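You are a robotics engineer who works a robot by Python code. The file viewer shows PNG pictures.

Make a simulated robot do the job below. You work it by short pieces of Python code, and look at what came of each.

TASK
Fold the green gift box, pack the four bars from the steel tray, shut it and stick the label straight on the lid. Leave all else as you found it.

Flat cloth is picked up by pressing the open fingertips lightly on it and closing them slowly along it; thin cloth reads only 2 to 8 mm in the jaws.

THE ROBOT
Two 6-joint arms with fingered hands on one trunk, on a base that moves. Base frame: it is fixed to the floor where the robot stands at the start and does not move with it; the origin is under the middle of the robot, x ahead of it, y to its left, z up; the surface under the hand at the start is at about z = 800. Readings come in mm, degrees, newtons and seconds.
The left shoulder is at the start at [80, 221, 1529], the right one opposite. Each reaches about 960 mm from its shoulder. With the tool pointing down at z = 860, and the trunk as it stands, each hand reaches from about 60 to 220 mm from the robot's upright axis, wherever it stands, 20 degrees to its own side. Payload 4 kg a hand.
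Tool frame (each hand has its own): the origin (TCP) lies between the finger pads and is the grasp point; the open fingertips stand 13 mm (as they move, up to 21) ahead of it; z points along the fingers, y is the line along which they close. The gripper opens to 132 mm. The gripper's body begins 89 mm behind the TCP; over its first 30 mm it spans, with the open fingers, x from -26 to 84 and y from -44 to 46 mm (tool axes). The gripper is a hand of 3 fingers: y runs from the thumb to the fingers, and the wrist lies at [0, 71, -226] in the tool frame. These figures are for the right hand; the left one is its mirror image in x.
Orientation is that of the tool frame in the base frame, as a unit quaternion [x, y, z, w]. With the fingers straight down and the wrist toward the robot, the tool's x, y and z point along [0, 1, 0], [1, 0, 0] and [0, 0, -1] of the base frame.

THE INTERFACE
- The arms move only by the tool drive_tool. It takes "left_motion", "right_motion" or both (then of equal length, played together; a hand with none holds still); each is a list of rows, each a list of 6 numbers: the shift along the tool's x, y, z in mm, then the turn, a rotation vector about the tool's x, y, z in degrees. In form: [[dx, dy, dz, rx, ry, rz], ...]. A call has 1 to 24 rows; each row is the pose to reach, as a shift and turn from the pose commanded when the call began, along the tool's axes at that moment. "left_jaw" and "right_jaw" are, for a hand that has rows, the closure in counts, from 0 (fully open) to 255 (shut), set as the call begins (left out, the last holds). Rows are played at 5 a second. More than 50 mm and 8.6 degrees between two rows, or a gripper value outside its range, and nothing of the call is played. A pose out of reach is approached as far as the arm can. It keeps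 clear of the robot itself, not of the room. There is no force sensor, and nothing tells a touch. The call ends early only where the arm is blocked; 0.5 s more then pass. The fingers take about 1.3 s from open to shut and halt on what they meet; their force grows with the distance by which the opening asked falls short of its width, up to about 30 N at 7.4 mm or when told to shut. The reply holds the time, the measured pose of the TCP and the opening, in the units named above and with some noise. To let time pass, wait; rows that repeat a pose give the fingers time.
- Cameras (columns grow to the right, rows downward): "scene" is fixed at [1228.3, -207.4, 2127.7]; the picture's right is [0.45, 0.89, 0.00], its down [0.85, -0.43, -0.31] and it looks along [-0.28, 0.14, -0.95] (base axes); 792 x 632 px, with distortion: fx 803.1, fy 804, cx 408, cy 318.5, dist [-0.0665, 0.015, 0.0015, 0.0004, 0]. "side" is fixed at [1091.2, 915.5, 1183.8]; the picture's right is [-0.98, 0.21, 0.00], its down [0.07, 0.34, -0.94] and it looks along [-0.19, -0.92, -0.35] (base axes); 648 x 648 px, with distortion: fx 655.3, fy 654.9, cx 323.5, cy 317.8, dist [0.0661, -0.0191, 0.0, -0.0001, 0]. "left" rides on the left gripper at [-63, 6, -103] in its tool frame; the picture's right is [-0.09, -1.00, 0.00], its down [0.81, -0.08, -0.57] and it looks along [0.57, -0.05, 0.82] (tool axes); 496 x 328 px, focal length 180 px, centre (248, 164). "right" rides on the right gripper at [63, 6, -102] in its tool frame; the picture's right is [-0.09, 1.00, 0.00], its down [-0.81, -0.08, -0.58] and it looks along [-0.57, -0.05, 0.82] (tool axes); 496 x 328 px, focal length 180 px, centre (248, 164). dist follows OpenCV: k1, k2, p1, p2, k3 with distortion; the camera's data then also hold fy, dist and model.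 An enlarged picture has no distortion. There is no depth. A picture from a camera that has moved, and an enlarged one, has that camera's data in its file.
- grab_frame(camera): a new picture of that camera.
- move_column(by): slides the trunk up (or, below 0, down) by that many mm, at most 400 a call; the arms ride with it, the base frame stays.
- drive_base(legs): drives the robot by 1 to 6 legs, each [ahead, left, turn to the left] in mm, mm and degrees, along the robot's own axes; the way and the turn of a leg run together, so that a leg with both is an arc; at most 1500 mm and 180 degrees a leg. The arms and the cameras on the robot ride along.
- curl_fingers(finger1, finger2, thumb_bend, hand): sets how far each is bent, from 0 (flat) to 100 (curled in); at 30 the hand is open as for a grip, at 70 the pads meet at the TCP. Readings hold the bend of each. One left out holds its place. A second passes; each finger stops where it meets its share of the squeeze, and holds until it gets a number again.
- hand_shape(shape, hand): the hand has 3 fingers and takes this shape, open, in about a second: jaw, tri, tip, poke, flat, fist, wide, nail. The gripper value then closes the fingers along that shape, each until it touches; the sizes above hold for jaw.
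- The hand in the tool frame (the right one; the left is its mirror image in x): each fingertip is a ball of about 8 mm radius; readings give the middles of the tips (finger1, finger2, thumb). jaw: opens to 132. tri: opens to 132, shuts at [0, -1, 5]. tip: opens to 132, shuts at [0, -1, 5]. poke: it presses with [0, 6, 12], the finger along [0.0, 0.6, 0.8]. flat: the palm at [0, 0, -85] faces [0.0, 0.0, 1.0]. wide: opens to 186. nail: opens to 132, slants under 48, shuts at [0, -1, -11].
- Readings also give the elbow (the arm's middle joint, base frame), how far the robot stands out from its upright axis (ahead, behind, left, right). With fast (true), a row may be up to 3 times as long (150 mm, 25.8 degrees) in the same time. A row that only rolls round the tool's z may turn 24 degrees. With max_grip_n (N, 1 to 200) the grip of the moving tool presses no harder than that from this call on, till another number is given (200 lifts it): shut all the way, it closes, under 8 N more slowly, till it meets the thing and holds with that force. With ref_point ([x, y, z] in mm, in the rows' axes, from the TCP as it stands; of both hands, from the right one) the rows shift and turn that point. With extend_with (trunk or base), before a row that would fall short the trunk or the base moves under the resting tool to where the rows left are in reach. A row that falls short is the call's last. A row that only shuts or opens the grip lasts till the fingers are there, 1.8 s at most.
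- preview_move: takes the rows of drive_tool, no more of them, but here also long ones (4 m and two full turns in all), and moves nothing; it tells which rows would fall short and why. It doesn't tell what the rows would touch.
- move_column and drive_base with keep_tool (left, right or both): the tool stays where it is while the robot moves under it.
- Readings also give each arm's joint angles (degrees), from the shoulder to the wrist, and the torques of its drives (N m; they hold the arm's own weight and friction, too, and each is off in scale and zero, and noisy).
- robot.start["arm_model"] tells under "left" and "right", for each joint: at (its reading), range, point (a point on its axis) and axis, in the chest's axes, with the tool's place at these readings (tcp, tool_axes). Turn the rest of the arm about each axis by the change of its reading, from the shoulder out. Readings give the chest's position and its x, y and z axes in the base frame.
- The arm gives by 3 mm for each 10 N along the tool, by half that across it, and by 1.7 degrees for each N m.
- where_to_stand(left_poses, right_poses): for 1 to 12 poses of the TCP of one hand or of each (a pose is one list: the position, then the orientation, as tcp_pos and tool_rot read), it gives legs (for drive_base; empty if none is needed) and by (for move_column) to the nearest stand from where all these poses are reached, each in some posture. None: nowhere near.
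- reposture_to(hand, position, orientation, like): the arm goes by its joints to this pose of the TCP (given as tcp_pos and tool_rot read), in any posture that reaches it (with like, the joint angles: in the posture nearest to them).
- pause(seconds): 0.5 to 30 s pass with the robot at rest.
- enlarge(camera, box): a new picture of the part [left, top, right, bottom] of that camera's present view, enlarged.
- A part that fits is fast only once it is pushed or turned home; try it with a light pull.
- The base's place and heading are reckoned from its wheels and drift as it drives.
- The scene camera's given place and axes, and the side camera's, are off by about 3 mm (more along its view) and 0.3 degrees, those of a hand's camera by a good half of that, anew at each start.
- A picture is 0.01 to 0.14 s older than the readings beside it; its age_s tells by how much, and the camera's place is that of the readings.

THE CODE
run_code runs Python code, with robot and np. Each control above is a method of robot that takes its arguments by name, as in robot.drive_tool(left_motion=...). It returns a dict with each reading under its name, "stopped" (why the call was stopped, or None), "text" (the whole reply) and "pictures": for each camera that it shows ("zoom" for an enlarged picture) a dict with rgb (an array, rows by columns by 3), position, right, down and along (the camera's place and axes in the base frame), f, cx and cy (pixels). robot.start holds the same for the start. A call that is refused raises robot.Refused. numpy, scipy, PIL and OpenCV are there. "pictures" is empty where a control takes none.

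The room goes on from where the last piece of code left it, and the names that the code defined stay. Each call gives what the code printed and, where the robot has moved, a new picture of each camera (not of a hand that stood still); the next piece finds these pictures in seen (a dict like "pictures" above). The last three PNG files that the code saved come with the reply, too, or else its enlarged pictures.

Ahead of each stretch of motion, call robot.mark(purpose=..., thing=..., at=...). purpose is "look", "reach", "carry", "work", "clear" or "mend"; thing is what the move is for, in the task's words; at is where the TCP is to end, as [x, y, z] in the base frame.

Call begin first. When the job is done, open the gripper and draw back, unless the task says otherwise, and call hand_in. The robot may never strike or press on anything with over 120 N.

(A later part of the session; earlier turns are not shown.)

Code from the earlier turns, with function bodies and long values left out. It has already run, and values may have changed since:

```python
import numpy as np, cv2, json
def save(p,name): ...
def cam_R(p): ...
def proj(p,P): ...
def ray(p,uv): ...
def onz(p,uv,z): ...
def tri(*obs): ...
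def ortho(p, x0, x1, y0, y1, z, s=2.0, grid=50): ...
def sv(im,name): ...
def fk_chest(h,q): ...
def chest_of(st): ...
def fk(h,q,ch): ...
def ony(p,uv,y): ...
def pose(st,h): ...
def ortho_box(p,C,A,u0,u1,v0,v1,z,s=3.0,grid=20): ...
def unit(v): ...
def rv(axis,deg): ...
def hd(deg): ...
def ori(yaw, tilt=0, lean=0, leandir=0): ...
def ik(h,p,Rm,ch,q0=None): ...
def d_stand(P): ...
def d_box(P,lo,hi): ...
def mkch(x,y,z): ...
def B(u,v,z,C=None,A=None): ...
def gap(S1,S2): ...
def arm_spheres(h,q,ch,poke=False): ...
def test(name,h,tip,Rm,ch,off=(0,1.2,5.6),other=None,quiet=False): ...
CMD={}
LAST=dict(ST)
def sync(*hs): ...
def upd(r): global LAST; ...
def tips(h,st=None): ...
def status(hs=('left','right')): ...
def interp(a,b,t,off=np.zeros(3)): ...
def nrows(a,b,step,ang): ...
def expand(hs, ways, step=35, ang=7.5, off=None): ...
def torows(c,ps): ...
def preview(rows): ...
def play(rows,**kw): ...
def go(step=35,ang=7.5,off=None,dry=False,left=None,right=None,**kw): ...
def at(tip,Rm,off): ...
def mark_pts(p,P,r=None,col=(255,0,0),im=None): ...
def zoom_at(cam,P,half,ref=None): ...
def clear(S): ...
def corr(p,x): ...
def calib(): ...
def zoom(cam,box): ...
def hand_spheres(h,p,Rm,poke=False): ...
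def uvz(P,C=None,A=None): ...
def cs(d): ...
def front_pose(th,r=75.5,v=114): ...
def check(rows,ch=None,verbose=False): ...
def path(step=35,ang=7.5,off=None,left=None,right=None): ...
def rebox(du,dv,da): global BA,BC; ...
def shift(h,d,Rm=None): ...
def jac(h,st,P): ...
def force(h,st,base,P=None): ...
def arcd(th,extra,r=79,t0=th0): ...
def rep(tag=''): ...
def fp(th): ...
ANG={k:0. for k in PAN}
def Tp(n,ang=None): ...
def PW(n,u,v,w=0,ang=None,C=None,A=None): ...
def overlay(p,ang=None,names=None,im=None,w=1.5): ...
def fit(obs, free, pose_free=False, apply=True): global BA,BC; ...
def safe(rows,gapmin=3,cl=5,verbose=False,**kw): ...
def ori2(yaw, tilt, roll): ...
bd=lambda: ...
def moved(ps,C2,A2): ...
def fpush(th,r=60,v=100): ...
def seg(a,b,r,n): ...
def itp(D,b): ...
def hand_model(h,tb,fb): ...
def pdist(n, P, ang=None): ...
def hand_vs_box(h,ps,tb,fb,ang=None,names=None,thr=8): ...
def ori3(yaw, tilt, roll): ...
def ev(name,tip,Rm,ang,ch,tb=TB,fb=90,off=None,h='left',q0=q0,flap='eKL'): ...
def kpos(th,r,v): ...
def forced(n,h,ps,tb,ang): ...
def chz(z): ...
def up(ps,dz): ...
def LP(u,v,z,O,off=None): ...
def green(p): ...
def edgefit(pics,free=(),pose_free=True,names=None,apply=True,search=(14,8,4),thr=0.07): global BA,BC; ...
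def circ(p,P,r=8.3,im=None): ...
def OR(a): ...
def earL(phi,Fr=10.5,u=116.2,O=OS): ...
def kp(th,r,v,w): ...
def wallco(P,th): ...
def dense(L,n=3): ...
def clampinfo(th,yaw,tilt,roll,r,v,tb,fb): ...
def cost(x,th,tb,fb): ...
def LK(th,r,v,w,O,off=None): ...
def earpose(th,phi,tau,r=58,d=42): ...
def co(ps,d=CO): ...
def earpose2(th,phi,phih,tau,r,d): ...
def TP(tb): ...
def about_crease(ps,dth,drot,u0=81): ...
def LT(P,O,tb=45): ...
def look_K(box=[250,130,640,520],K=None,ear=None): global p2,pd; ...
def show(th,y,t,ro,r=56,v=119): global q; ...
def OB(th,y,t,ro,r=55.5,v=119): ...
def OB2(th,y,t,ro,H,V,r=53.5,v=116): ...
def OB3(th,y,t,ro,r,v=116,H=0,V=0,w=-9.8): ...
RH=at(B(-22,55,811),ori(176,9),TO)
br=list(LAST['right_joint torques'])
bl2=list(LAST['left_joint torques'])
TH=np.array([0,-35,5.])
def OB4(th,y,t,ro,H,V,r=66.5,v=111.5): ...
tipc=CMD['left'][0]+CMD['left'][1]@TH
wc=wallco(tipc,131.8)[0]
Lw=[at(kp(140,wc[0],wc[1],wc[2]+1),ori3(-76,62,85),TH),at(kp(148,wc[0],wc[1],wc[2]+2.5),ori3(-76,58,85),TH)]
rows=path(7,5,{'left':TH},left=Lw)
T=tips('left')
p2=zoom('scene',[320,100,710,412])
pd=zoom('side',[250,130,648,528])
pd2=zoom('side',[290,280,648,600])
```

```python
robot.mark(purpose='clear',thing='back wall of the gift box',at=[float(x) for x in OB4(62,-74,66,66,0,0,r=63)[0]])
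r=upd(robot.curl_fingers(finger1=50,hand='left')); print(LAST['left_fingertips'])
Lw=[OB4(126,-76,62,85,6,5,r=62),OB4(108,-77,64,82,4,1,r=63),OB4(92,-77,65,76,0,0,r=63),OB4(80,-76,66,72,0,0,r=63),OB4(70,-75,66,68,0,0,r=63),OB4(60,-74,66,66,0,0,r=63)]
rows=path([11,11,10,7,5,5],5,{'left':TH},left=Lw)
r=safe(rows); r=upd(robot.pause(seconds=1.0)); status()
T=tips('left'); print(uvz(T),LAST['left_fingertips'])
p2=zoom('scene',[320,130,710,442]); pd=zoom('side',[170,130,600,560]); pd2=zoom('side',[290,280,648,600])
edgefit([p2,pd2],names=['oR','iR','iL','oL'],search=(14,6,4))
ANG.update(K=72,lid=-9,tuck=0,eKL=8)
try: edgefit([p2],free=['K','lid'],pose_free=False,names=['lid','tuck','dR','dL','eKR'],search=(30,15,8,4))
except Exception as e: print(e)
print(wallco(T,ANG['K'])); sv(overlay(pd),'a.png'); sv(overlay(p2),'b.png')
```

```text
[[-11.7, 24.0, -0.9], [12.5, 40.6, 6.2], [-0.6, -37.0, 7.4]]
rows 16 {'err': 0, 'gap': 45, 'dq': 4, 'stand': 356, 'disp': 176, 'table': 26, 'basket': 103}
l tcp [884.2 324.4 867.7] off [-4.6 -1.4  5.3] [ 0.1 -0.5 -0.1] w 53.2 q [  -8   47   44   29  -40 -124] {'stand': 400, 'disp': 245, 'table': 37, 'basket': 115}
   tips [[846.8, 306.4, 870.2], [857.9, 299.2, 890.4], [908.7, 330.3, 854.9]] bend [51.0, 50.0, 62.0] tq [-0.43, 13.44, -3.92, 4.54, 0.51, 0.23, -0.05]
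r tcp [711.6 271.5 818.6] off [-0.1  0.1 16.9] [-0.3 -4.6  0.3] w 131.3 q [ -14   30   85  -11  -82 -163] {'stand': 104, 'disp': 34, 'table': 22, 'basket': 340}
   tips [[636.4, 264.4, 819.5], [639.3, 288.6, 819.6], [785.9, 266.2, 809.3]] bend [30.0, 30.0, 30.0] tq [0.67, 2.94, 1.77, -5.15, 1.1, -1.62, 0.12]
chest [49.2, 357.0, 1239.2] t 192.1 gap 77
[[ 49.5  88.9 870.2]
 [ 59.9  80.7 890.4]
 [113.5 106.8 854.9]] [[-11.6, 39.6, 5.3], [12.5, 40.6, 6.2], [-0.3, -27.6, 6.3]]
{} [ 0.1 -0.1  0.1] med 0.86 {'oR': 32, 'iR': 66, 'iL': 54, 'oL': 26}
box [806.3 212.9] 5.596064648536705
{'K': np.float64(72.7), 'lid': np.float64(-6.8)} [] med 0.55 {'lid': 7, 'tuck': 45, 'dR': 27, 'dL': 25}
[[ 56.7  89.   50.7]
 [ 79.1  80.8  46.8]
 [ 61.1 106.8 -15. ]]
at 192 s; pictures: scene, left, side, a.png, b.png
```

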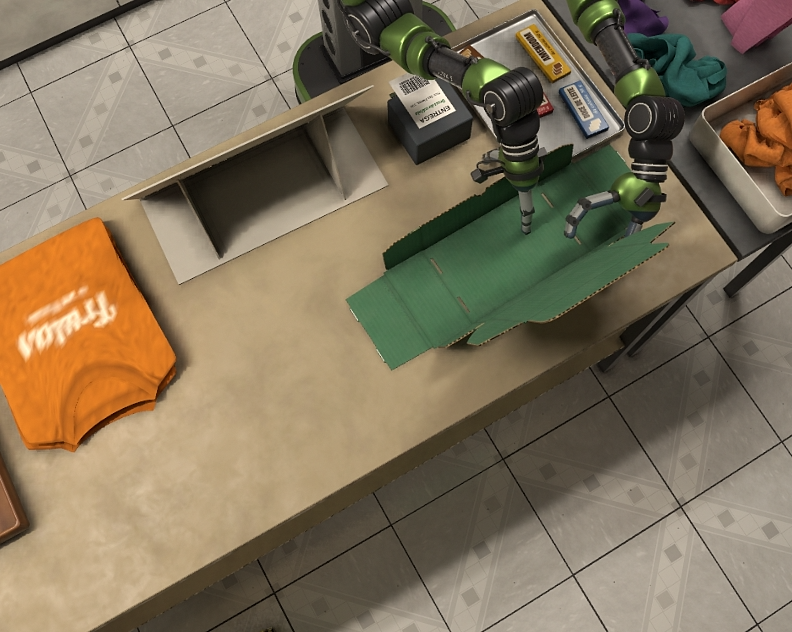

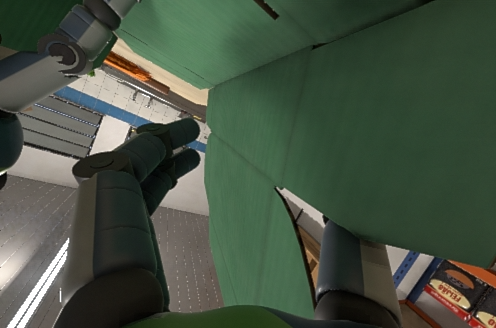

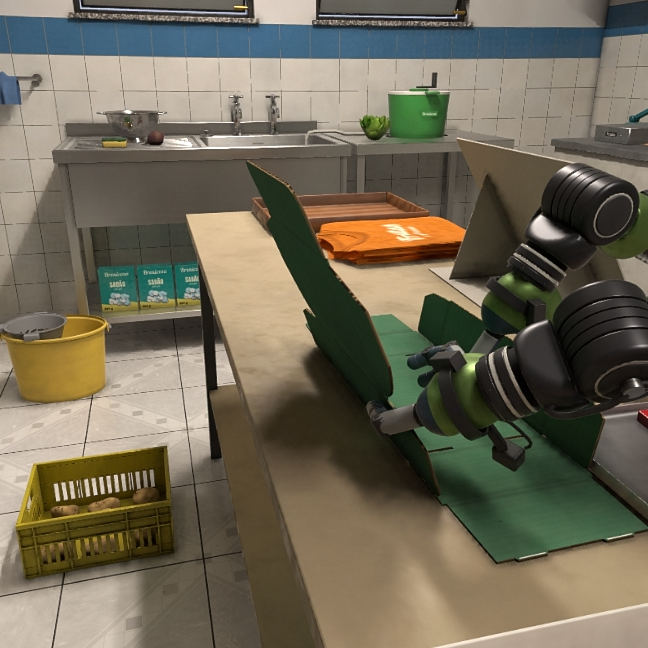

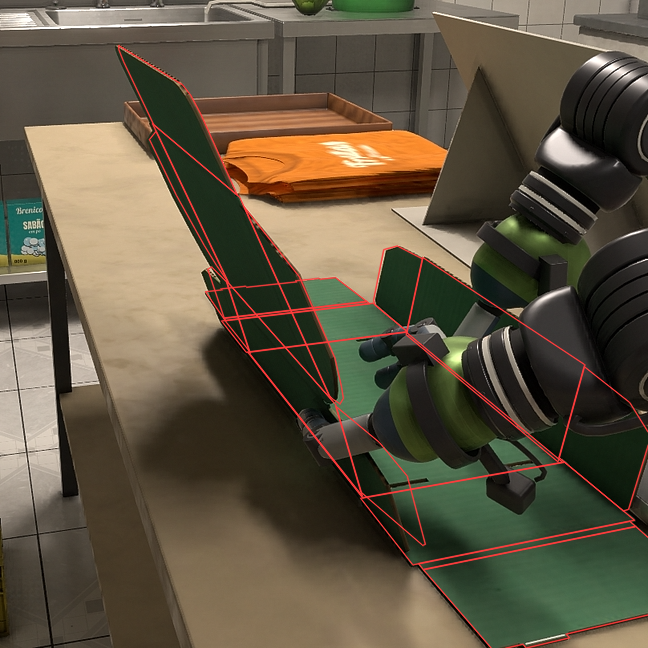

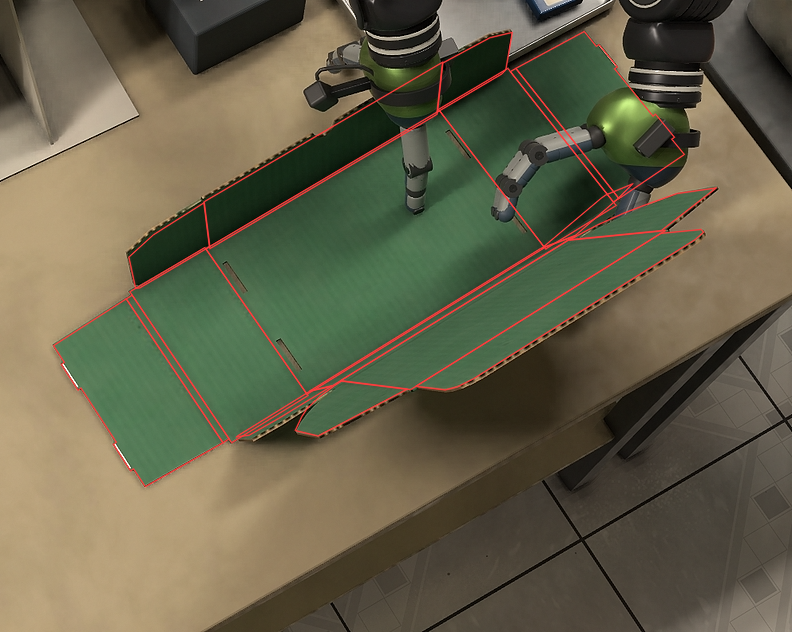

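```python
ANG['eKL']=-2; ANG['eKR']=-4
def hpts(h,ps,tb,fb):
    M=hand_model(h,tb,fb); return {k:(np.array([c for c,r in L])@ps[1].T+ps[0],np.array([r for c,r in L])) for k,L in M.items()}
def hh_gap(psL,bL,psR,bR):
    A=hpts('left',psL,*bL); Bq=hpts('right',psR,*bR); Pa=np.vstack([v[0] for v in A.values()]); ra=np.concatenate([v[1] for v in A.values()]); Pb=np.vstack([v[0] for v in Bq.values()]); rb=np.concatenate([v[1] for v in Bq.values()])
    return int((np.linalg.norm(Pa[:,None]-Pb[None],axis=2)-ra[:,None]-rb[None]).min())
def free_angle(n,P,r,ang,hi=175,lo=-10):
    # smallest angle, coming down from 'hi', that the points leave to panel n
    for a in np.arange(hi,lo,-1.):
        if (pdist(n,P,{**ang,n:a})[0]-r).min()<0: return a+1
    return lo
def ear_ball(n,phi,d,r,ang=None,gapw=-10.5):
    ang=ang or ANG; su=1 if 'K' in n else -1; sv_=1 if n[-1]=='L' else -1
    return PW(n,su*(81+r),sv_*(124.5+d),gapw,{**ang,n:phi})
def evear(h,n,phi,d,r,O,tb,q,psO,bO,c=None):
    c=c or chest_of(LAST); ps=at(ear_ball(n,phi,d,r),O,TP(tb)); H=hpts(h,ps,tb,tb); fa=free_angle(n,*H['thumb'],ANG); qq,e=ik(h,*ps,c,q); S=arm_spheres(h,qq,c); o='right' if h=='left' else 'left'
    qo,_=ik(o,*psO,c,np.array(LAST[o+'_joint angles'],float)); So=arm_spheres(o,qo,c)
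    print(phi,'forced',fa,'e%.1f'%e,qq[[3,4,5,6]].round(),S[0][0].round(),list(clear(S).values()),'gap',gap(S,So),hh_gap(*((ps,(tb,tb),psO,bO) if h=='left' else (psO,bO,ps,(tb,tb)))),hand_vs_box(h,ps,tb,tb,{**ANG,n:fa},thr=9)); return ps,qq
q=np.array(LAST['left_joint angles'],float); psR=pose(LAST,'right')
KB=[(0,40,50,(-74,66,62)),(25,52,44,(-78,62,52)),(50,58,38,(-85,58,40)),(75,60,35,(-93,54,28)),(100,60,35,(-102,52,18)),(120,60,35,(-110,52,10)),(137,60,35,(-118,52,5))]
for phi,d,r,o in KB: ps,q=evear('left','eKL',phi,d,r,ori3(*o),50,q,psR,(30,30))
```

```text
0 forced 0.0 e0.0 [  55.   28.  -50. -120.] [747. 540. 988.] [417, 251, 37, 83] gap 98 78 {'thumb/eKL': 0}
25 forced 25.0 e0.0 [  59.   23.  -63. -113.] [ 748.  544. 1017.] [409, 245, 57, 105] gap 96 80 {'thumb/eKL': 1}
50 forced 50.0 e0.0 [  58.   19.  -75. -108.] [ 760.  529. 1045.] [391, 233, 81, 121] gap 81 60 {'thumb/eKL': 0}
75 forced 75.0 e0.0 [  49.   15.  -82. -105.] [ 783.  496. 1067.] [368, 223, 102, 150] gap 57 36 {'thumb/eKL': 1}
100 forced 100.0 e0.0 [  22.   14.  -78. -106.] [ 816.  459. 1079.] [351, 222, 108, 182] gap 39 16 {'thumb/eKL': 1}
120 forced 120.0 e23.8 [  12.   13.  -75. -105.] [ 816.  437. 1086.] [334, 214, 113, 202] gap 23 15 {'thumb/eKL': 1}
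137 forced 137.0 e47.9 [  12.   11.  -75. -106.] [ 814.  421. 1090.] [322, 207, 117, 217] gap 12 23 {'thumb/eKL': 0, 'body/dL': 6}
at 192 s; pictures: none, as the robot has not moved
```

```python
qR=np.array(LAST['right_joint angles'],float)
def fpinch(v,r,yaw,tilt,lean=0,ld=0):
    O=ori(yaw,tilt,lean,ld); return (PW('F',-81-r,v,0)-O@np.array([0,0,5.]),O)
for z in (1240,1280,1310):
    for v,yaw,t in ((-10,170,-4),(-10,174,-4),(10,174,-4),(-10,170,5)):
        ps=fpinch(v,50,yaw,t); qq,e=ik('right',*ps,chz(z),qR); S=arm_spheres('right',qq,chz(z)); print(z,v,yaw,t,'e%.1f'%e,qq[[3,4,5,6]].round(),S[0][0].round(),clear(S))
psR=fpinch(-10,50,172,-3)
q=np.array(LAST['left_joint angles'],float)
KB=[(0,40,50,(-74,66,62)),(25,52,44,(-77,63,55)),(50,58,38,(-80,60,48)),(75,60,35,(-83,58,44)),(100,60,35,(-86,58,42)),(120,60,35,(-88,58,42)),(137,60,35,(-90,58,42))]
for phi,d,r,o in KB: ps,q=evear('left','eKL',phi,d,r,ori3(*o),54,q,psR,(69,69),chz(1285))
```

```text
1240 -10 170 -4 e0.0 [  96.  -13.  -81. -165.] [ 633.  209. 1076.] {'stand': 72, 'disp': 35, 'table': 40, 'basket': 418}
1240 -10 174 -4 e0.0 [  97.   -9.  -80. -169.] [ 632.  203. 1076.] {'stand': 67, 'disp': 35, 'table': 39, 'basket': 421}
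1240 10 174 -4 e0.0 [  96.  -11.  -81. -167.] [ 630.  223. 1076.] {'stand': 84, 'disp': 36, 'table': 39, 'basket': 402}
1240 -10 170 5 e0.0 [  89.  -10.  -88. -165.] [ 669.  203. 1087.] {'stand': 65, 'disp': 32, 'table': 60, 'basket': 423}
1280 -10 170 -4 e0.0 [  93.  -13.  -75. -163.] [ 633.  209. 1076.] {'stand': 71, 'disp': 65, 'table': 55, 'basket': 418}
1280 -10 174 -4 e0.0 [  93.  -10.  -75. -168.] [ 632.  203. 1076.] {'stand': 66, 'disp': 65, 'table': 55, 'basket': 421}
1280 10 174 -4 e0.0 [  93.  -11.  -75. -166.] [ 630.  223. 1076.] {'stand': 83, 'disp': 66, 'table': 55, 'basket': 402}
1280 -10 170 5 e0.0 [  86.  -10.  -82. -165.] [ 669.  203. 1087.] {'stand': 69, 'disp': 64, 'table': 61, 'basket': 423}
1310 -10 170 -4 e0.0 [  90.  -13.  -71. -162.] [ 633.  209. 1076.] {'stand': 71, 'disp': 79, 'table': 55, 'basket': 418}
1310 -10 174 -4 e0.0 [  90.  -10.  -70. -167.] [ 632.  203. 1076.] {'stand': 65, 'disp': 79, 'table': 55, 'basket': 421}
1310 10 174 -4 e0.0 [  90.  -11.  -71. -165.] [ 630.  223. 1076.] {'stand': 82, 'disp': 77, 'table': 55, 'basket': 402}
1310 -10 170 5 e0.0 [  83.  -10.  -78. -164.] [ 669.  203. 1087.] {'stand': 68, 'disp': 89, 'table': 61, 'basket': 423}
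0 forced 0.0 e0.0 [  43.   33.  -41. -127.] [752. 543. 985.] [424, 257, 34, 78] gap 184 167 {'thumb/eKL': 1}
25 forced 25.0 e0.0 [  51.   27.  -52. -120.] [ 745.  549. 1006.] [415, 247, 49, 92] gap 182 162 {'thumb/eKL': 1}
50 forced 50.0 e0.0 [  57.   21.  -62. -112.] [ 739.  534. 1026.] [394, 228, 64, 114] gap 165 142 {'thumb/eKL': 0}
75 forced 75.0 e0.0 [  59.   18.  -67. -109.] [ 737.  510. 1038.] [369, 209, 74, 138] gap 140 117 {'thumb/eKL': 1}
100 forced 100.0 e0.0 [  55.   19.  -67. -109.] [ 745.  487. 1042.] [350, 199, 78, 160] gap 116 97 {'thumb/eKL': 1}
120 forced 120.0 e0.0 [  49.   19.  -65. -110.] [ 756.  470. 1041.] [341, 197, 77, 171] gap 101 84 {'thumb/eKL': 1}
137 forced 137.0 e0.0 [  40.   21.  -61. -113.] [ 771.  457. 1038.] [340, 203, 74, 178] gap 94 75 {'thumb/eKL': 0}
at 192 s; pictures: none, as the robot has not moved
```

```python
CO=np.array([3.5,1.5,-3.5]); COR=np.array([2.5,1,0.])
def LE(n,phi,d,r,O,tb=54): return at(ear_ball(n,phi,d,r)+CO,O,TP(tb))
RP=co(fpinch(0,50,173,-3),COR)
robot.mark(purpose='reach',thing='front wall (right hand, to hold) and left back ear of the gift box',at=[float(x) for x in RP[0]])
L0=at(ear_ball('eKL',-8,42,50,gapw=-12)+CO,ori3(-75,66,63),TP(54))
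mid=interp(CMD['left'],L0,0.4,np.zeros(3))
rows=path(25,8,None,left=[mid],right=[shift('right',(1,-3,42))]); r=safe(rows,left_jaw=153)
rows=path(16,8,None,left=[L0],right=[RP])
for a,b in zip(rows['left'],rows['right']): print(hand_vs_box('left',a,54,54,thr=6),hand_vs_box('right',b,58,58,thr=12))
r=safe(rows,right_jaw=200)
print(pdist('F',tips('right'))[1])
r=play({'right':[CMD['right']]},right_jaw=255,max_grip_n=24); status()
def relook(K=None,free=(),names=None,sbox=[170,130,648,608]):
    global p2,pd,pd2
    p2=zoom('scene',[320,120,710,432]); pd=zoom('side',sbox); pd2=zoom('side',[290,280,648,600])
    try: edgefit([p2,pd2],names=names or ['oR','iR','iL','oL'],search=(20,10,6,4))
    except Exception as e: print(e)
    if free:
        try: edgefit([p2,pd],free=list(free),pose_free=False,names=['lid','tuck','dR','dL','eKR','eFR','F'],search=(16,8,4))
        except Exception as e: print(e)
    sv(overlay(pd),'a.png'); sv(overlay(p2),'b.png')
relook(free=['K','F'])
```

```text
rows 2 {'err': 0, 'gap': 83, 'dq': 4, 'stand': 99, 'disp': 35, 'table': 30, 'basket': 95}
{} {}
{} {}
{} {}
{} {}
{} {'fing/F': 11}
rows 5 {'err': 0, 'gap': 113, 'dq': 2, 'stand': 77, 'disp': 29, 'table': 27, 'basket': 70}
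[-26.9 -21.8  27.4]
l tcp [873.3 377.2 857.5] off [-2.8 -0.8  1.1] [-0.1  0.  -0. ] w 53.4 q [  -3   44   51   31  -47 -126] {'stand': 429, 'disp': 263, 'table': 28, 'basket': 71}
   tips [[839.5, 361.8, 860.5], [852.9, 355.3, 879.3], [903.4, 388.3, 840.8]] bend [54.0, 54.0, 54.0] tq [-0.64, 13.85, -3.34, 5.02, 0.78, 0.77, -0.09]
r tcp [718.9 204.1 854.5] off [-1.5 -1.2 -0.9] [0.  0.4 0.4] w 0.9 q [  -9   27   97  -10  -82 -167] {'stand': 75, 'disp': 31, 'table': 38, 'basket': 412}
   tips [[711.3, 192.9, 849.1], [709.1, 217.2, 848.9], [724.7, 203.2, 852.1]] bend [71.0, 69.0, 72.0] tq [0.78, 24.13, 1.85, 4.25, -0.36, 0.8, 0.05]
chest [54.9, 354.7, 1238.9] t 197.2 gap 181
{} [ 0.6 -0.5 -0.3] med 0.84 {'oR': 29, 'iR': 75, 'iL': 63, 'oL': 19}
box [806.9 212.4] 5.271877291768016
{'K': np.float64(74.2), 'F': np.float64(78.9)} [] med 0.66 {'lid': 23, 'tuck': 8, 'dR': 3, 'dL': 4, 'eFR': 41, 'F': 56, 'eKR': 17}
at 197 s; pictures: scene, right, left, side, a.png, b.png
```

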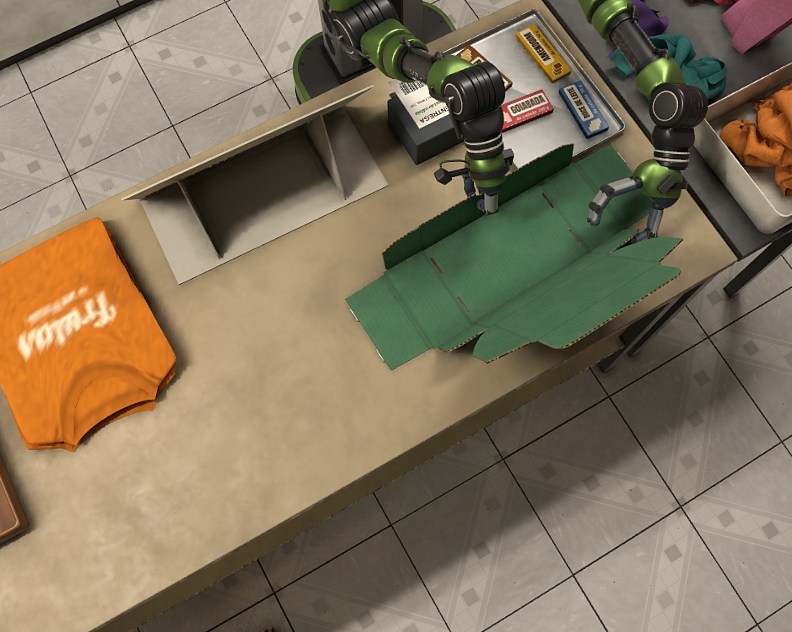

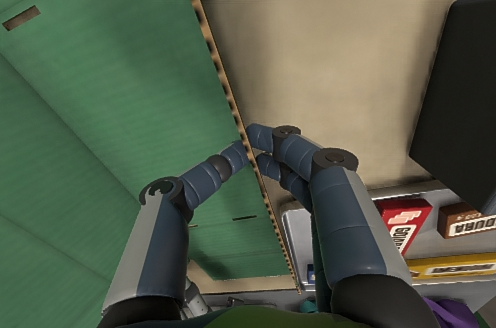

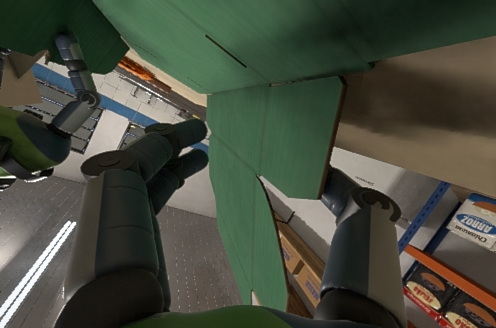

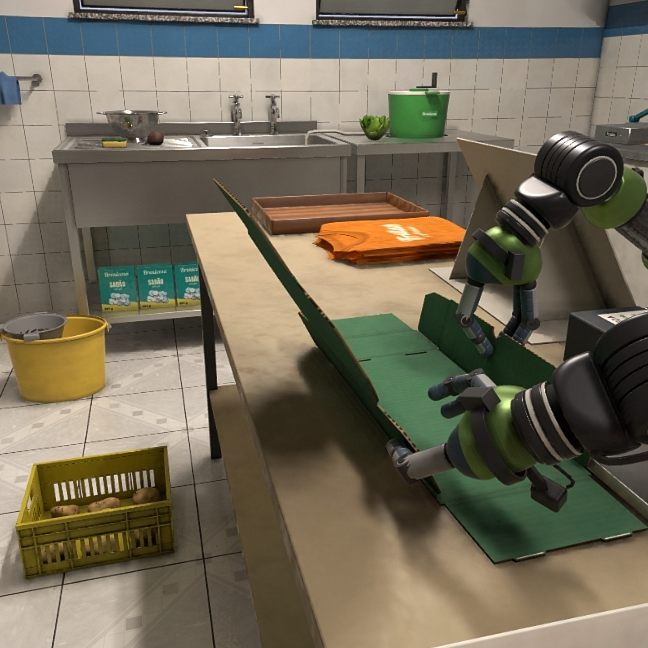

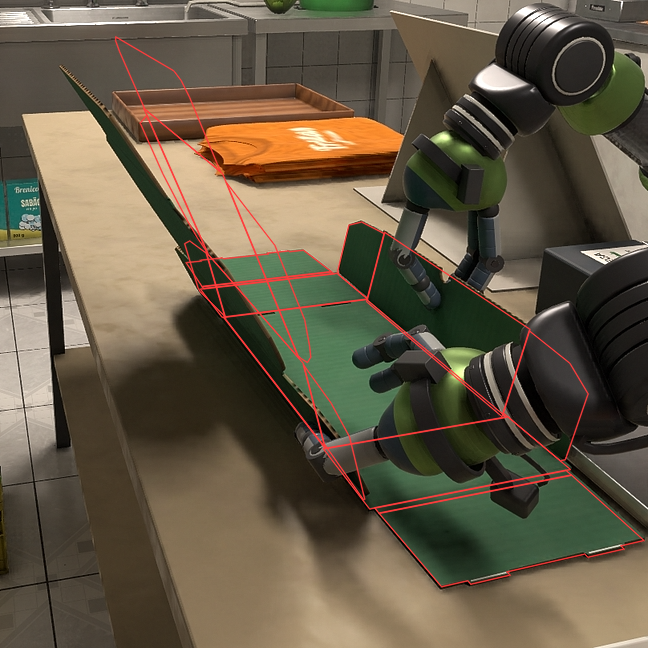

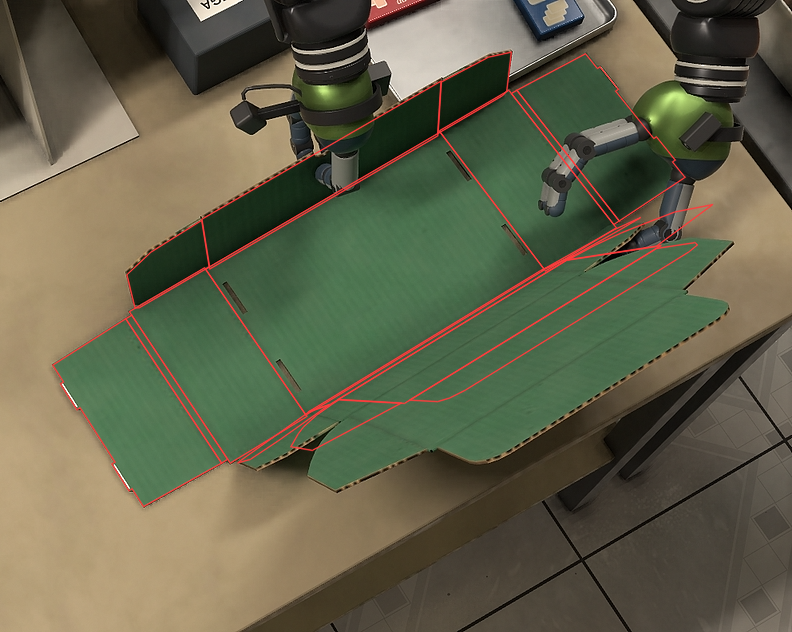

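```python
ANG.update(K=64.5,lid=-7)
def measK():
    p=zoom('scene',[320,120,710,432]); edgefit([p],free=['K','lid'],pose_free=False,names=['lid','tuck','dR','dL','eKR'],search=(14,8,4)); return p
p2=measK()
for i in range(2):
    r=upd(robot.pause(seconds=3)); p2=measK()
pa=zoom_at('side',B(100,170,840),70); edgefit([pa,p2],free=['eKL'],pose_free=False,names=['eKL'],search=(14,8,4))
print(pdist('eKL',tips('left'))[1]); sv(overlay(pa),'a.png'); sv(overlay(p2),'b.png')
```

```text
{'K': np.float64(65.3), 'lid': np.float64(-7.7)} [] med 0.75 {'lid': 2, 'tuck': 45, 'dR': 29, 'dL': 29, 'eKR': 18}
{'K': np.float64(65.2), 'lid': np.float64(-7.6)} [] med 0.58 {'lid': 2, 'tuck': 45, 'dR': 29, 'dL': 29, 'eKR': 18}
{'K': np.float64(65.1), 'lid': np.float64(-7.5)} [] med 0.61 {'lid': 2, 'tuck': 45, 'dR': 29, 'dL': 29, 'eKR': 18}
{'eKL': np.float64(1.3)} [] med 1.35 {'eKL': 14}
[ 56.   52.6 -12.6]
at 203 s; pictures: scene, side, a.png, b.png
```

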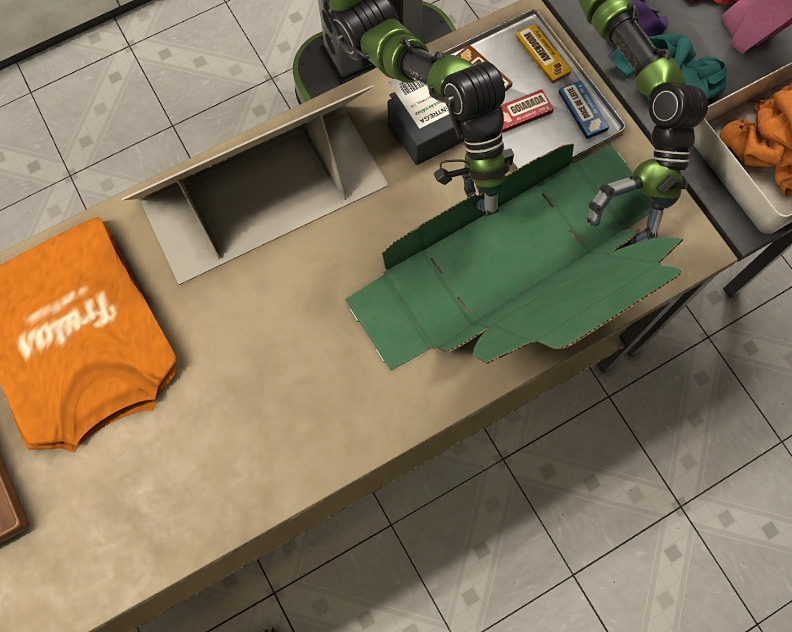

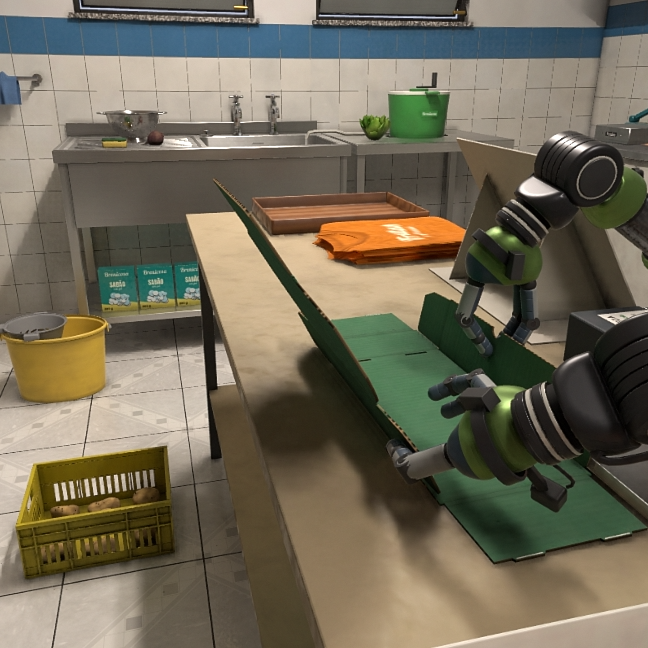

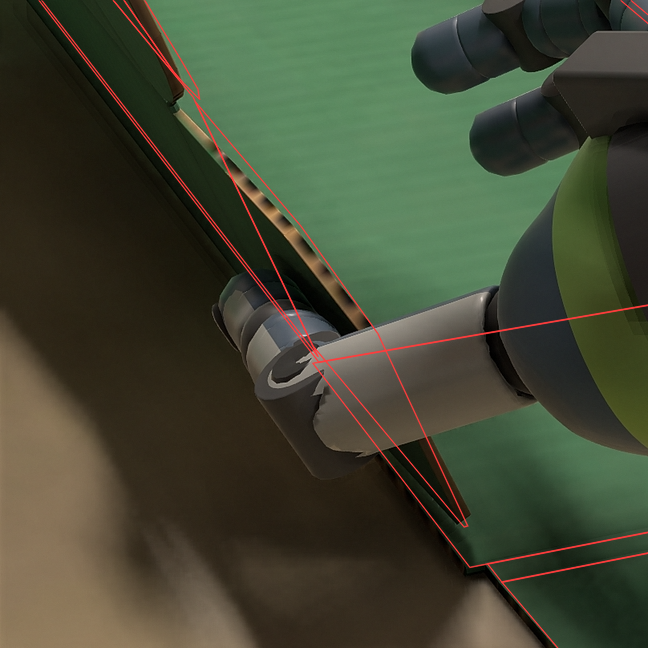

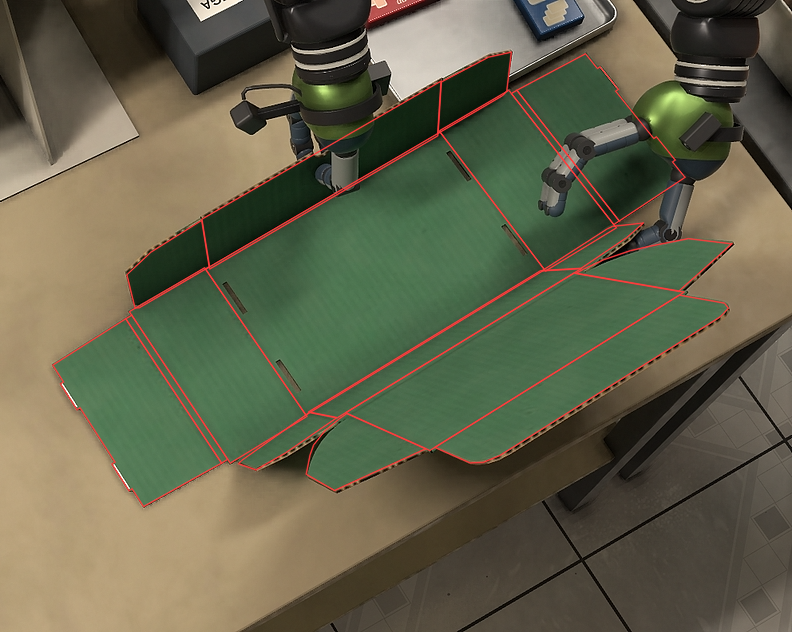

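```python
ANG['eKL']=0
q=np.array(LAST['left_joint angles'],float); psR=pose(LAST,'right')
KB=[(0,46,46,(-75,65,62)),(25,54,41,(-77,63,55)),(50,58,35,(-80,60,48)),(75,60,31,(-83,58,44)),(100,60,30,(-86,58,42)),(120,60,30,(-88,58,42)),(139,60,30,(-90,58,42))]
Lw=[]
for phi,d,r_,o in KB: ps,q=evear('left','eKL',phi,d,r_,ori3(*o),54,q,psR,(69,69)); Lw.append(co(ps,np.array([3,1,-2])))
robot.mark(purpose='work',thing='left back ear of the gift box: fold it in',at=[float(x) for x in Lw[-1][0]])
rows=path(15,7,{'left':TP(54)},left=Lw,right=[shift('right',(0,0,-6))]*len(Lw))
r=safe(rows); status()
ANG['eKL']=137; relook(free=['K','F']); print(pdist('eKL',tips('left')))
```

```text
0 forced 0.0 e0.0 [  51.   29.  -49. -124.] [761. 549. 981.] [429, 263, 29, 72] gap 184 165 {'thumb/eKL': 0}
25 forced 25.0 e0.0 [  59.   25.  -59. -116.] [ 751.  550. 1003.] [420, 252, 46, 89] gap 176 159 {'thumb/eKL': 0}
50 forced 50.0 e0.0 [  63.   20.  -68. -110.] [ 746.  534. 1026.] [398, 234, 64, 114] gap 156 138 {'thumb/eKL': 1}
75 forced 75.0 e0.0 [  65.   18.  -74. -107.] [ 744.  510. 1040.] [372, 215, 76, 138] gap 131 112 {'thumb/eKL': 0}
100 forced 100.0 e0.0 [  61.   18.  -74. -107.] [ 751.  487. 1043.] [353, 205, 79, 161] gap 108 92 {'thumb/eKL': 1}
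120 forced 120.0 e0.0 [  56.   19.  -72. -108.] [ 762.  470. 1042.] [345, 203, 78, 172] gap 93 76 {'thumb/eKL': 0}
139 forced 139.0 e0.0 [  47.   20.  -68. -111.] [ 778.  456. 1038.] [344, 209, 74, 179] gap 86 67 {'thumb/eKL': 1}
rows 13 {'err': 0, 'gap': 86, 'dq': 5, 'stand': 77, 'disp': 31, 'table': 27, 'basket': 70}
l tcp [827.3 292.3 872.7] off [-1.3 -0.9  2. ] [-0.2  0.1  0.4] w 53.7 q [ -11   50   47   20  -67 -110] {'stand': 344, 'disp': 208, 'table': 72, 'basket': 178}
   tips [[795.1, 278.9, 885.7], [813.3, 269.6, 898.4], [851.1, 303.1, 847.8]] bend [54.0, 54.0, 53.0] tq [0.74, 15.23, -4.49, 4.91, 0.69, 0.75, -0.21]
r tcp [718.3 205.2 853.4] off [-2.1 -0.1  4. ] [-0.1  0.2  0.5] w 1.2 q [  -9   27   96  -11  -81 -167] {'stand': 75, 'disp': 32, 'table': 38, 'basket': 412}
   tips [[711.2, 194.1, 849.2], [709.4, 217.9, 849.1], [724.1, 204.3, 851.0]] bend [71.0, 69.0, 72.0] tq [0.35, 19.24, 1.76, 2.06, -0.05, 0.49, 0.16]
chest [53.2, 355.1, 1239.2] t 207.0 gap 87
{} [ 1.  -0.2 -0.2] med 0.58 {'oR': 29, 'iR': 69, 'iL': 66, 'oL': 35}
box [807.9 212.3] 5.091796061024628
{'K': np.float64(62.4), 'F': np.float64(78.5)} [] med 0.63 {'lid': 5, 'tuck': 45, 'dR': 29, 'dL': 29, 'eKR': 18, 'eFR': 41, 'F': 41}
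(array([63.2, 55.1,  7.9]), array([-46.8, -32.4,  -9.4]), array([44.1, 45.6,  0. ]))
at 207 s; pictures: scene, left, side, a.png, b.png
```

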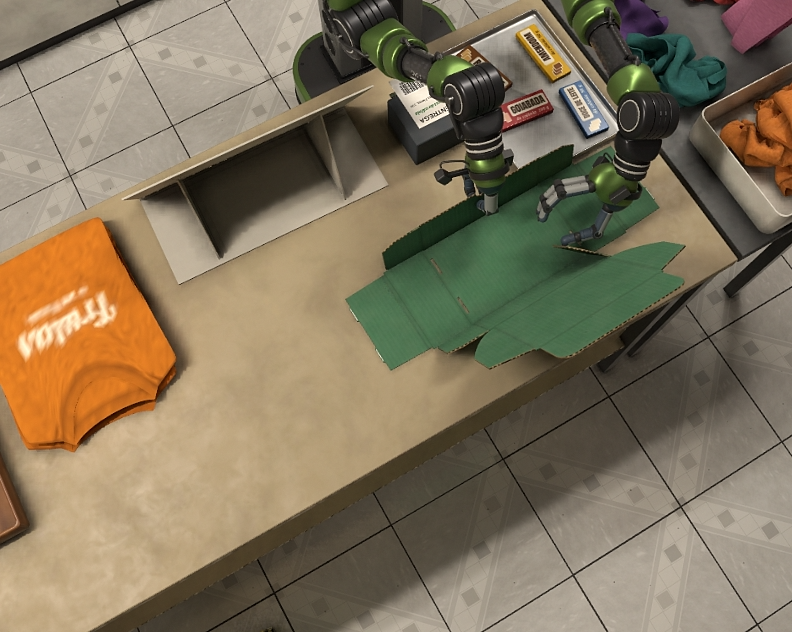

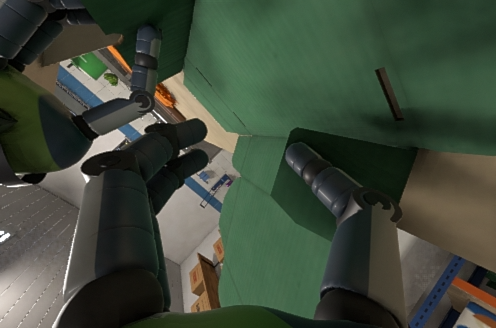

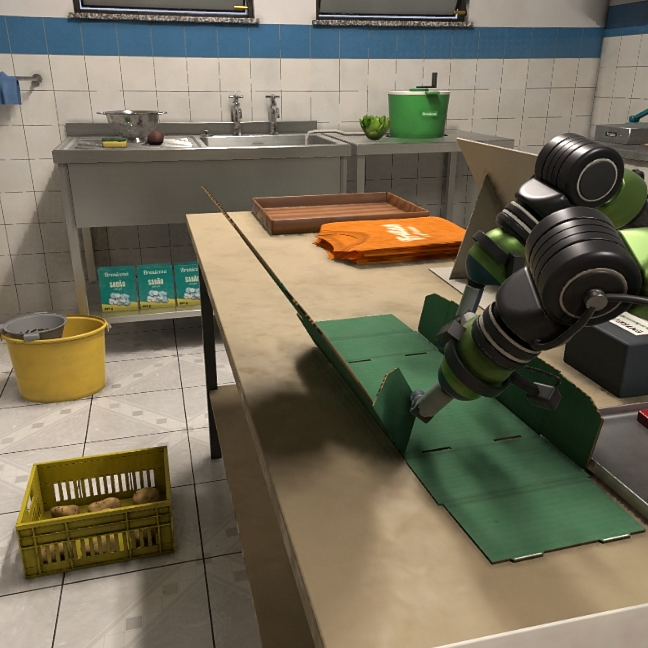

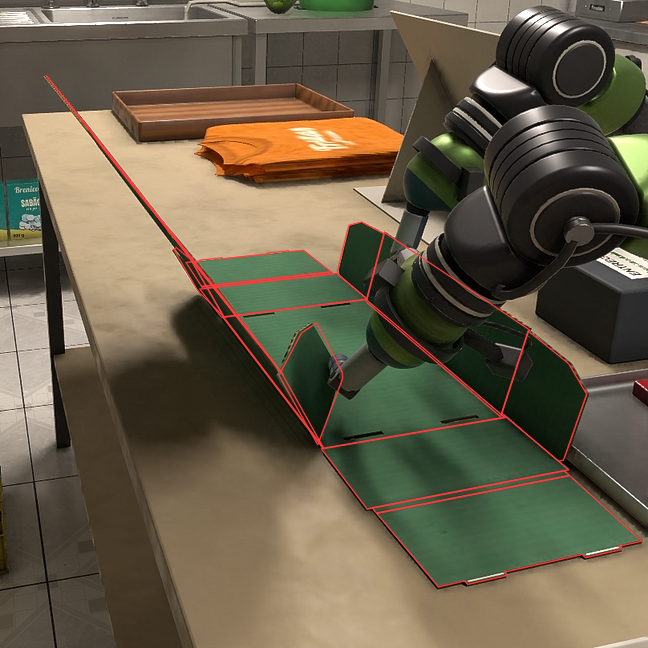

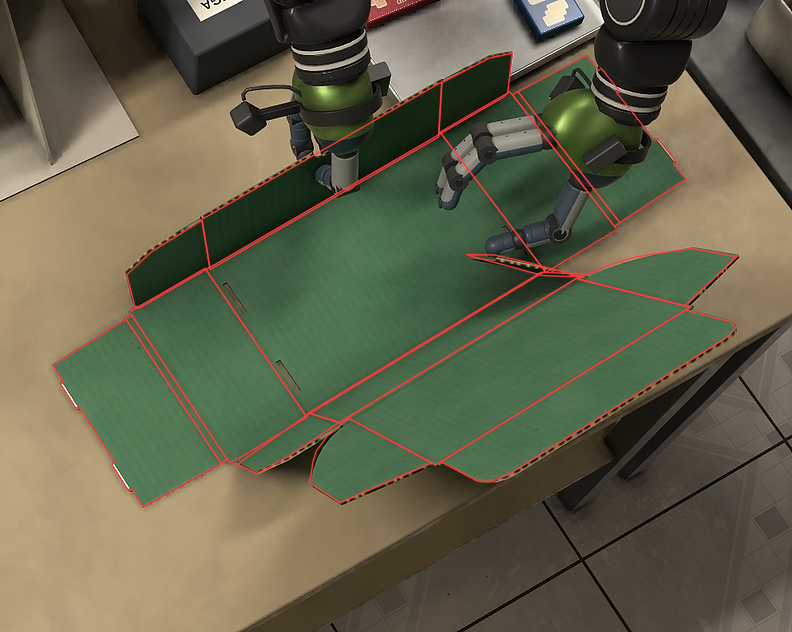

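```python
ANG.update(eKL=80,K=64.5,eFL=0)
q=np.array(LAST['left_joint angles'],float); psR=pose(LAST,'right')
KF=[(-6,58,48,(-72,58,8)),(25,60,44,(-76,58,5)),(50,60,38,(-80,58,2)),(75,60,32,(-85,58,0)),(100,60,30,(-90,58,0)),(120,60,30,(-94,58,0)),(141,60,30,(-98,58,0))]
PF=[]
for phi,d,r_,o in KF: ps,q=evear('left','eFL',phi,d,r_,ori3(*o),54,q,psR,(69,69)); PF.append(ps)
back=[at(ear_ball('eKL',110,60,30),ori3(-87,58,40),TP(54)),at(ear_ball('eKL',66,62,32),ori3(-82,58,34),TP(54)),
      at(B(-45,190,893),ori3(-77,58,20),TP(54)),at(B(-108,186,897),ori3(-73,58,10),TP(54)),PF[0]]
rows=path([22,22,35,35,25],7,{'left':TP(54)},left=back); check(rows)
for a in rows['left']: print(uvz(a[0]+a[1]@TP(54)).round(),hand_vs_box('left',a,54,54,thr=8))
```

```text
-6 forced -6.0 e0.0 [  97.   15. -108.  -64.] [ 628.  511. 1057.] [321, 142, 32, 142] gap 128 101 {'thumb/eFL': 1}
25 forced 25.0 e0.0 [  86.   17. -107.  -67.] [ 674.  520. 1060.] [342, 170, 54, 122] gap 132 102 {'thumb/eFL': 1}
50 forced 50.0 e0.0 [  75.   18. -106.  -69.] [ 714.  514. 1059.] [349, 180, 80, 126] gap 127 94 {'thumb/eFL': 0}
75 forced 75.0 e0.0 [  63.   18. -103.  -73.] [ 749.  497. 1056.] [347, 180, 85, 142] gap 111 84 {'thumb/eFL': 1}
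100 forced 100.0 e0.0 [ 54.  18. -99. -77.] [ 769.  472. 1055.] [334, 174, 84, 166] gap 90 68 {'thumb/eFL': 1}
120 forced 120.0 e0.0 [ 49.  18. -98. -80.] [ 777.  451. 1054.] [319, 165, 84, 187] gap 70 54 {'thumb/eFL': 0}
141 forced 141.0 e0.0 [ 46.  18. -97. -83.] [ 777.  430. 1052.] [301, 151, 81, 207] gap 50 33 {'thumb/eFL': 0}
rows 13 {'err': 0, 'gap': 94, 'dq': 11, 'stand': 312, 'disp': 142, 'table': 32, 'basket': 129}
[ 46. 101. 850.] {'thumb/eKL': -8}
[ 40. 114. 854.] {'thumb/eKL': -8}
[ 42. 129. 853.] {'thumb/eKL': -5}
[ 45. 144. 853.] {'thumb/eKL': 0}
[ 48. 159. 852.] {}
[ 17. 170. 866.] {}
[-14. 180. 879.] {}
[-45. 190. 893.] {}
[-76. 188. 895.] {}
[-108.  186.  897.] {}
[-108.  184.  880.] {'thumb/eFL': 6}
[-107.  183.  862.] {'thumb/eFL': 3}
[-107.  181.  845.] {'thumb/eFL': 7}
at 207 s; pictures: none, as the robot has not moved
```

```python
CO=np.array([2,1,-2.])
back[3]=at(B(-114,186,897),ori3(-73,58,10),TP(54)); back[4]=at(ear_ball('eFL',-9,58,48),ori3(-72,58,8),TP(54))
robot.mark(purpose='reach',thing='left front ear of the gift box',at=[float(x) for x in back[-1][0]])
rows=path([22,22,38,38,27],7,{'left':TP(54)},left=[co(b,CO) for b in back])
r=safe(rows); status(['left'])
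relook(free=['K','F']); edgefit([p2,pd],free=['eKL'],pose_free=False,names=['eKL'],search=(20,10,5)); print(pdist('eFL',tips('left'))[1],uvz(tips('left')[2]))
sv(overlay(pd),'a.png'); sv(overlay(p2),'b.png')
```

```text
rows 12 {'err': 0, 'gap': 95, 'dq': 11, 'stand': 312, 'disp': 140, 'table': 31, 'basket': 127}
l tcp [681.6 367.4 874.9] off [-3.2  0.5  0.7] [-0.4 -0.2  0.2] w 52.3 q [  -8   23   98   15 -107  -63] {'stand': 319, 'disp': 137, 'table': 30, 'basket': 144}
   tips [[672.2, 342.2, 900.7], [695.7, 347.1, 902.5], [682.0, 381.7, 842.7]] bend [54.0, 54.0, 54.0] tq [0.15, 9.12, -4.0, 4.63, 0.42, 0.56, -0.29]
chest [52.8, 354.3, 1238.9] t 210.0 gap 
{} [ 0.   0.2 -0. ] med 0.66 {'oR': 31, 'iR': 68, 'iL': 73, 'oL': 36}
box [807.9 212.4] 5.09056154372781
{'K': np.float64(61.7), 'F': np.float64(78.5)} [] med 0.58 {'lid': 4, 'tuck': 45, 'dR': 29, 'dL': 29, 'eKR': 18, 'eFR': 39, 'F': 57}
{'eKL': np.float64(71.0)} [] med 1.31 {'eKL': 30}
[-22.    1.7 -20.5] [-110.4  179.8  842.7]
at 210 s; pictures: scene, left, side, a.png, b.png
```

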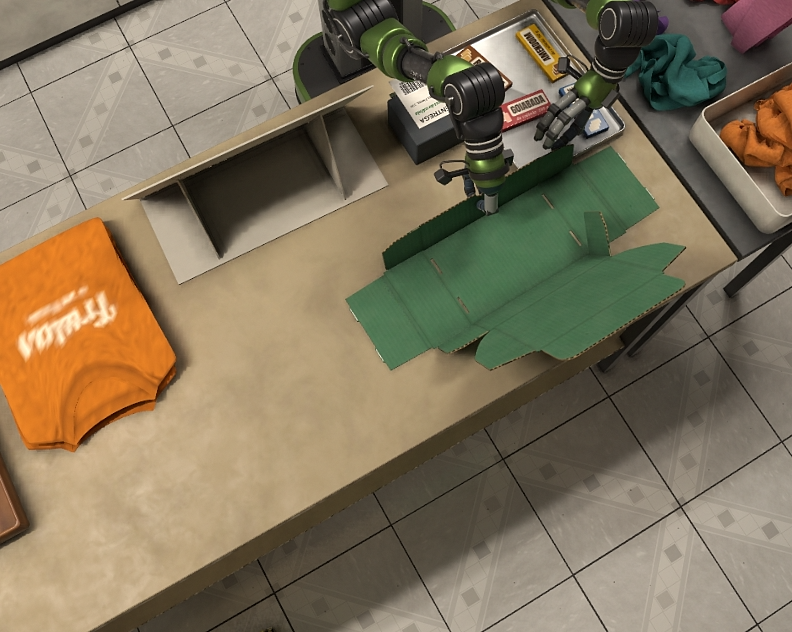

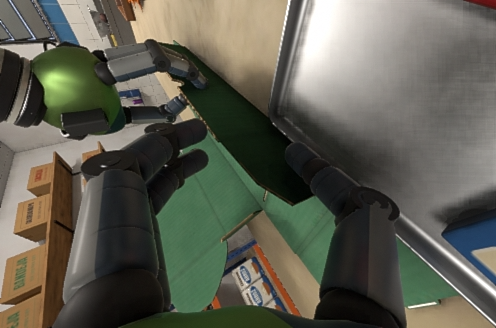

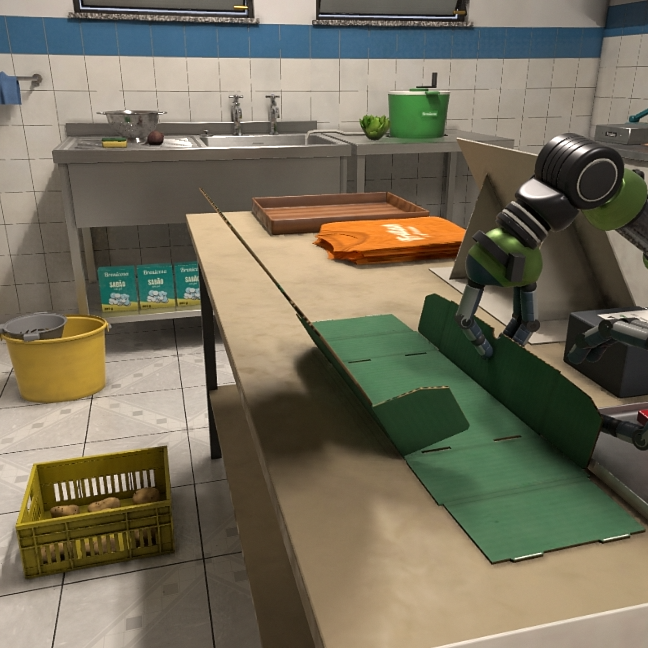

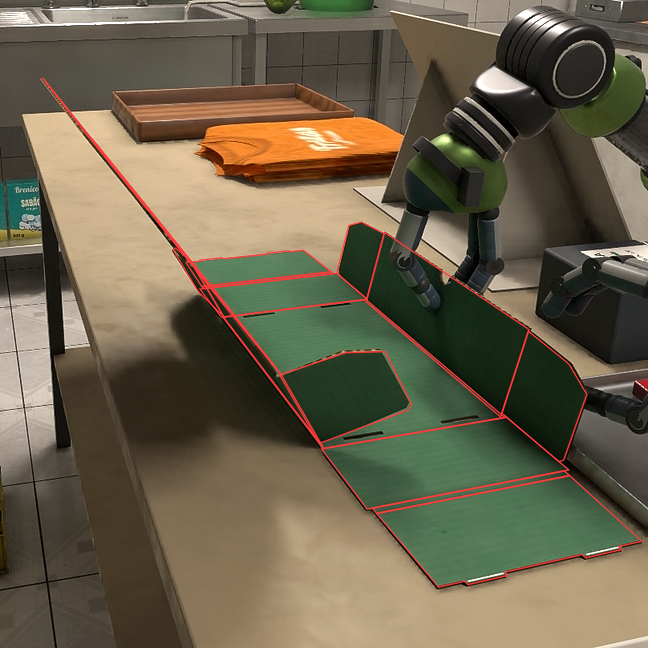

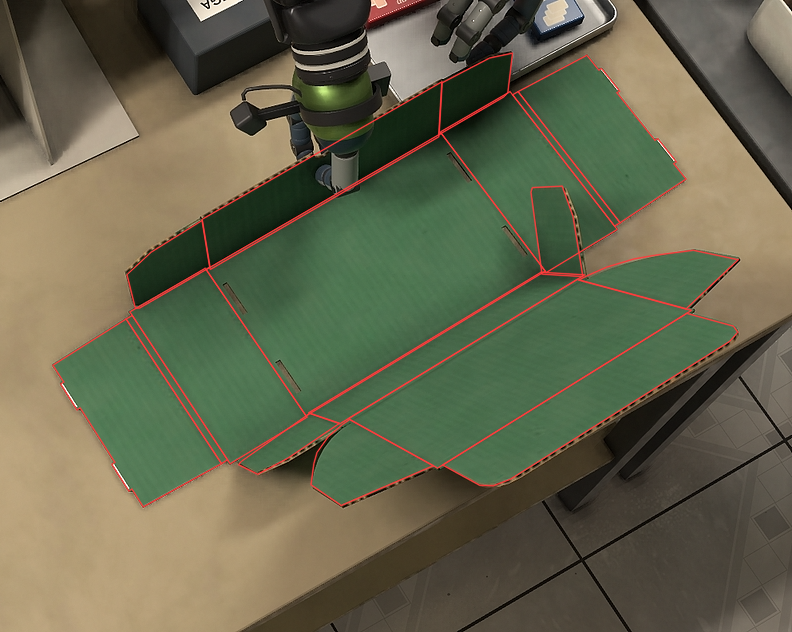

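```python
ANG['F']=78.5
KF=[(0,58,46,(-73,58,7)),(25,60,43,(-76,58,5)),(50,60,38,(-80,58,2)),(75,60,32,(-85,58,0)),(100,60,30,(-90,58,0)),(122,60,30,(-94,58,0)),(146,60,30,(-98,58,0))]
Lw=[co(at(ear_ball('eFL',phi,d,r_),ori3(*o),TP(54)),CO) for phi,d,r_,o in KF]
robot.mark(purpose='work',thing='left front ear of the gift box: fold it in',at=[float(x) for x in Lw[-1][0]])
rows=path(16,7,{'left':TP(54)},left=Lw)
r=safe(rows); status(['left'])
ANG['eFL']=143; relook(free=['K','F']); print(pdist('eFL',tips('left'))[1])
```

```text
rows 13 {'err': 0, 'gap': 50, 'dq': 6, 'stand': 299, 'disp': 148, 'table': 35, 'basket': 120}
l tcp [754.  274.1 870.9] off [-1.2 -0.3  1.8] [ 0.1 -0.2 -0.2] w 53.9 q [-13  51  48  18 -97 -82] {'stand': 298, 'disp': 146, 'table': 78, 'basket': 209}
   tips [[738.9, 253.7, 898.2], [762.5, 249.4, 897.2], [756.0, 289.1, 838.1]] bend [54.0, 54.0, 53.0] tq [-0.71, 15.07, -4.09, 4.75, 0.9, -0.09, -0.25]
chest [55.1, 356.2, 1238.8] t 213.1 gap 
{} [ 5.6 -6.4 -4.3] med 0.69 {'oR': 15, 'iR': 79, 'iL': 61, 'oL': 47}
box [813.5 206.1] 0.7811664290698082
{'K': np.float64(60.9), 'F': np.float64(73.3)} [] med 0.82 {'lid': 3, 'tuck': 45, 'dR': 30, 'dL': 29, 'eKR': 18, 'eFR': 41, 'F': 43}
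[18.   2.9 -2.9]
at 213 s; pictures: scene, left, side, a.png, b.png
```

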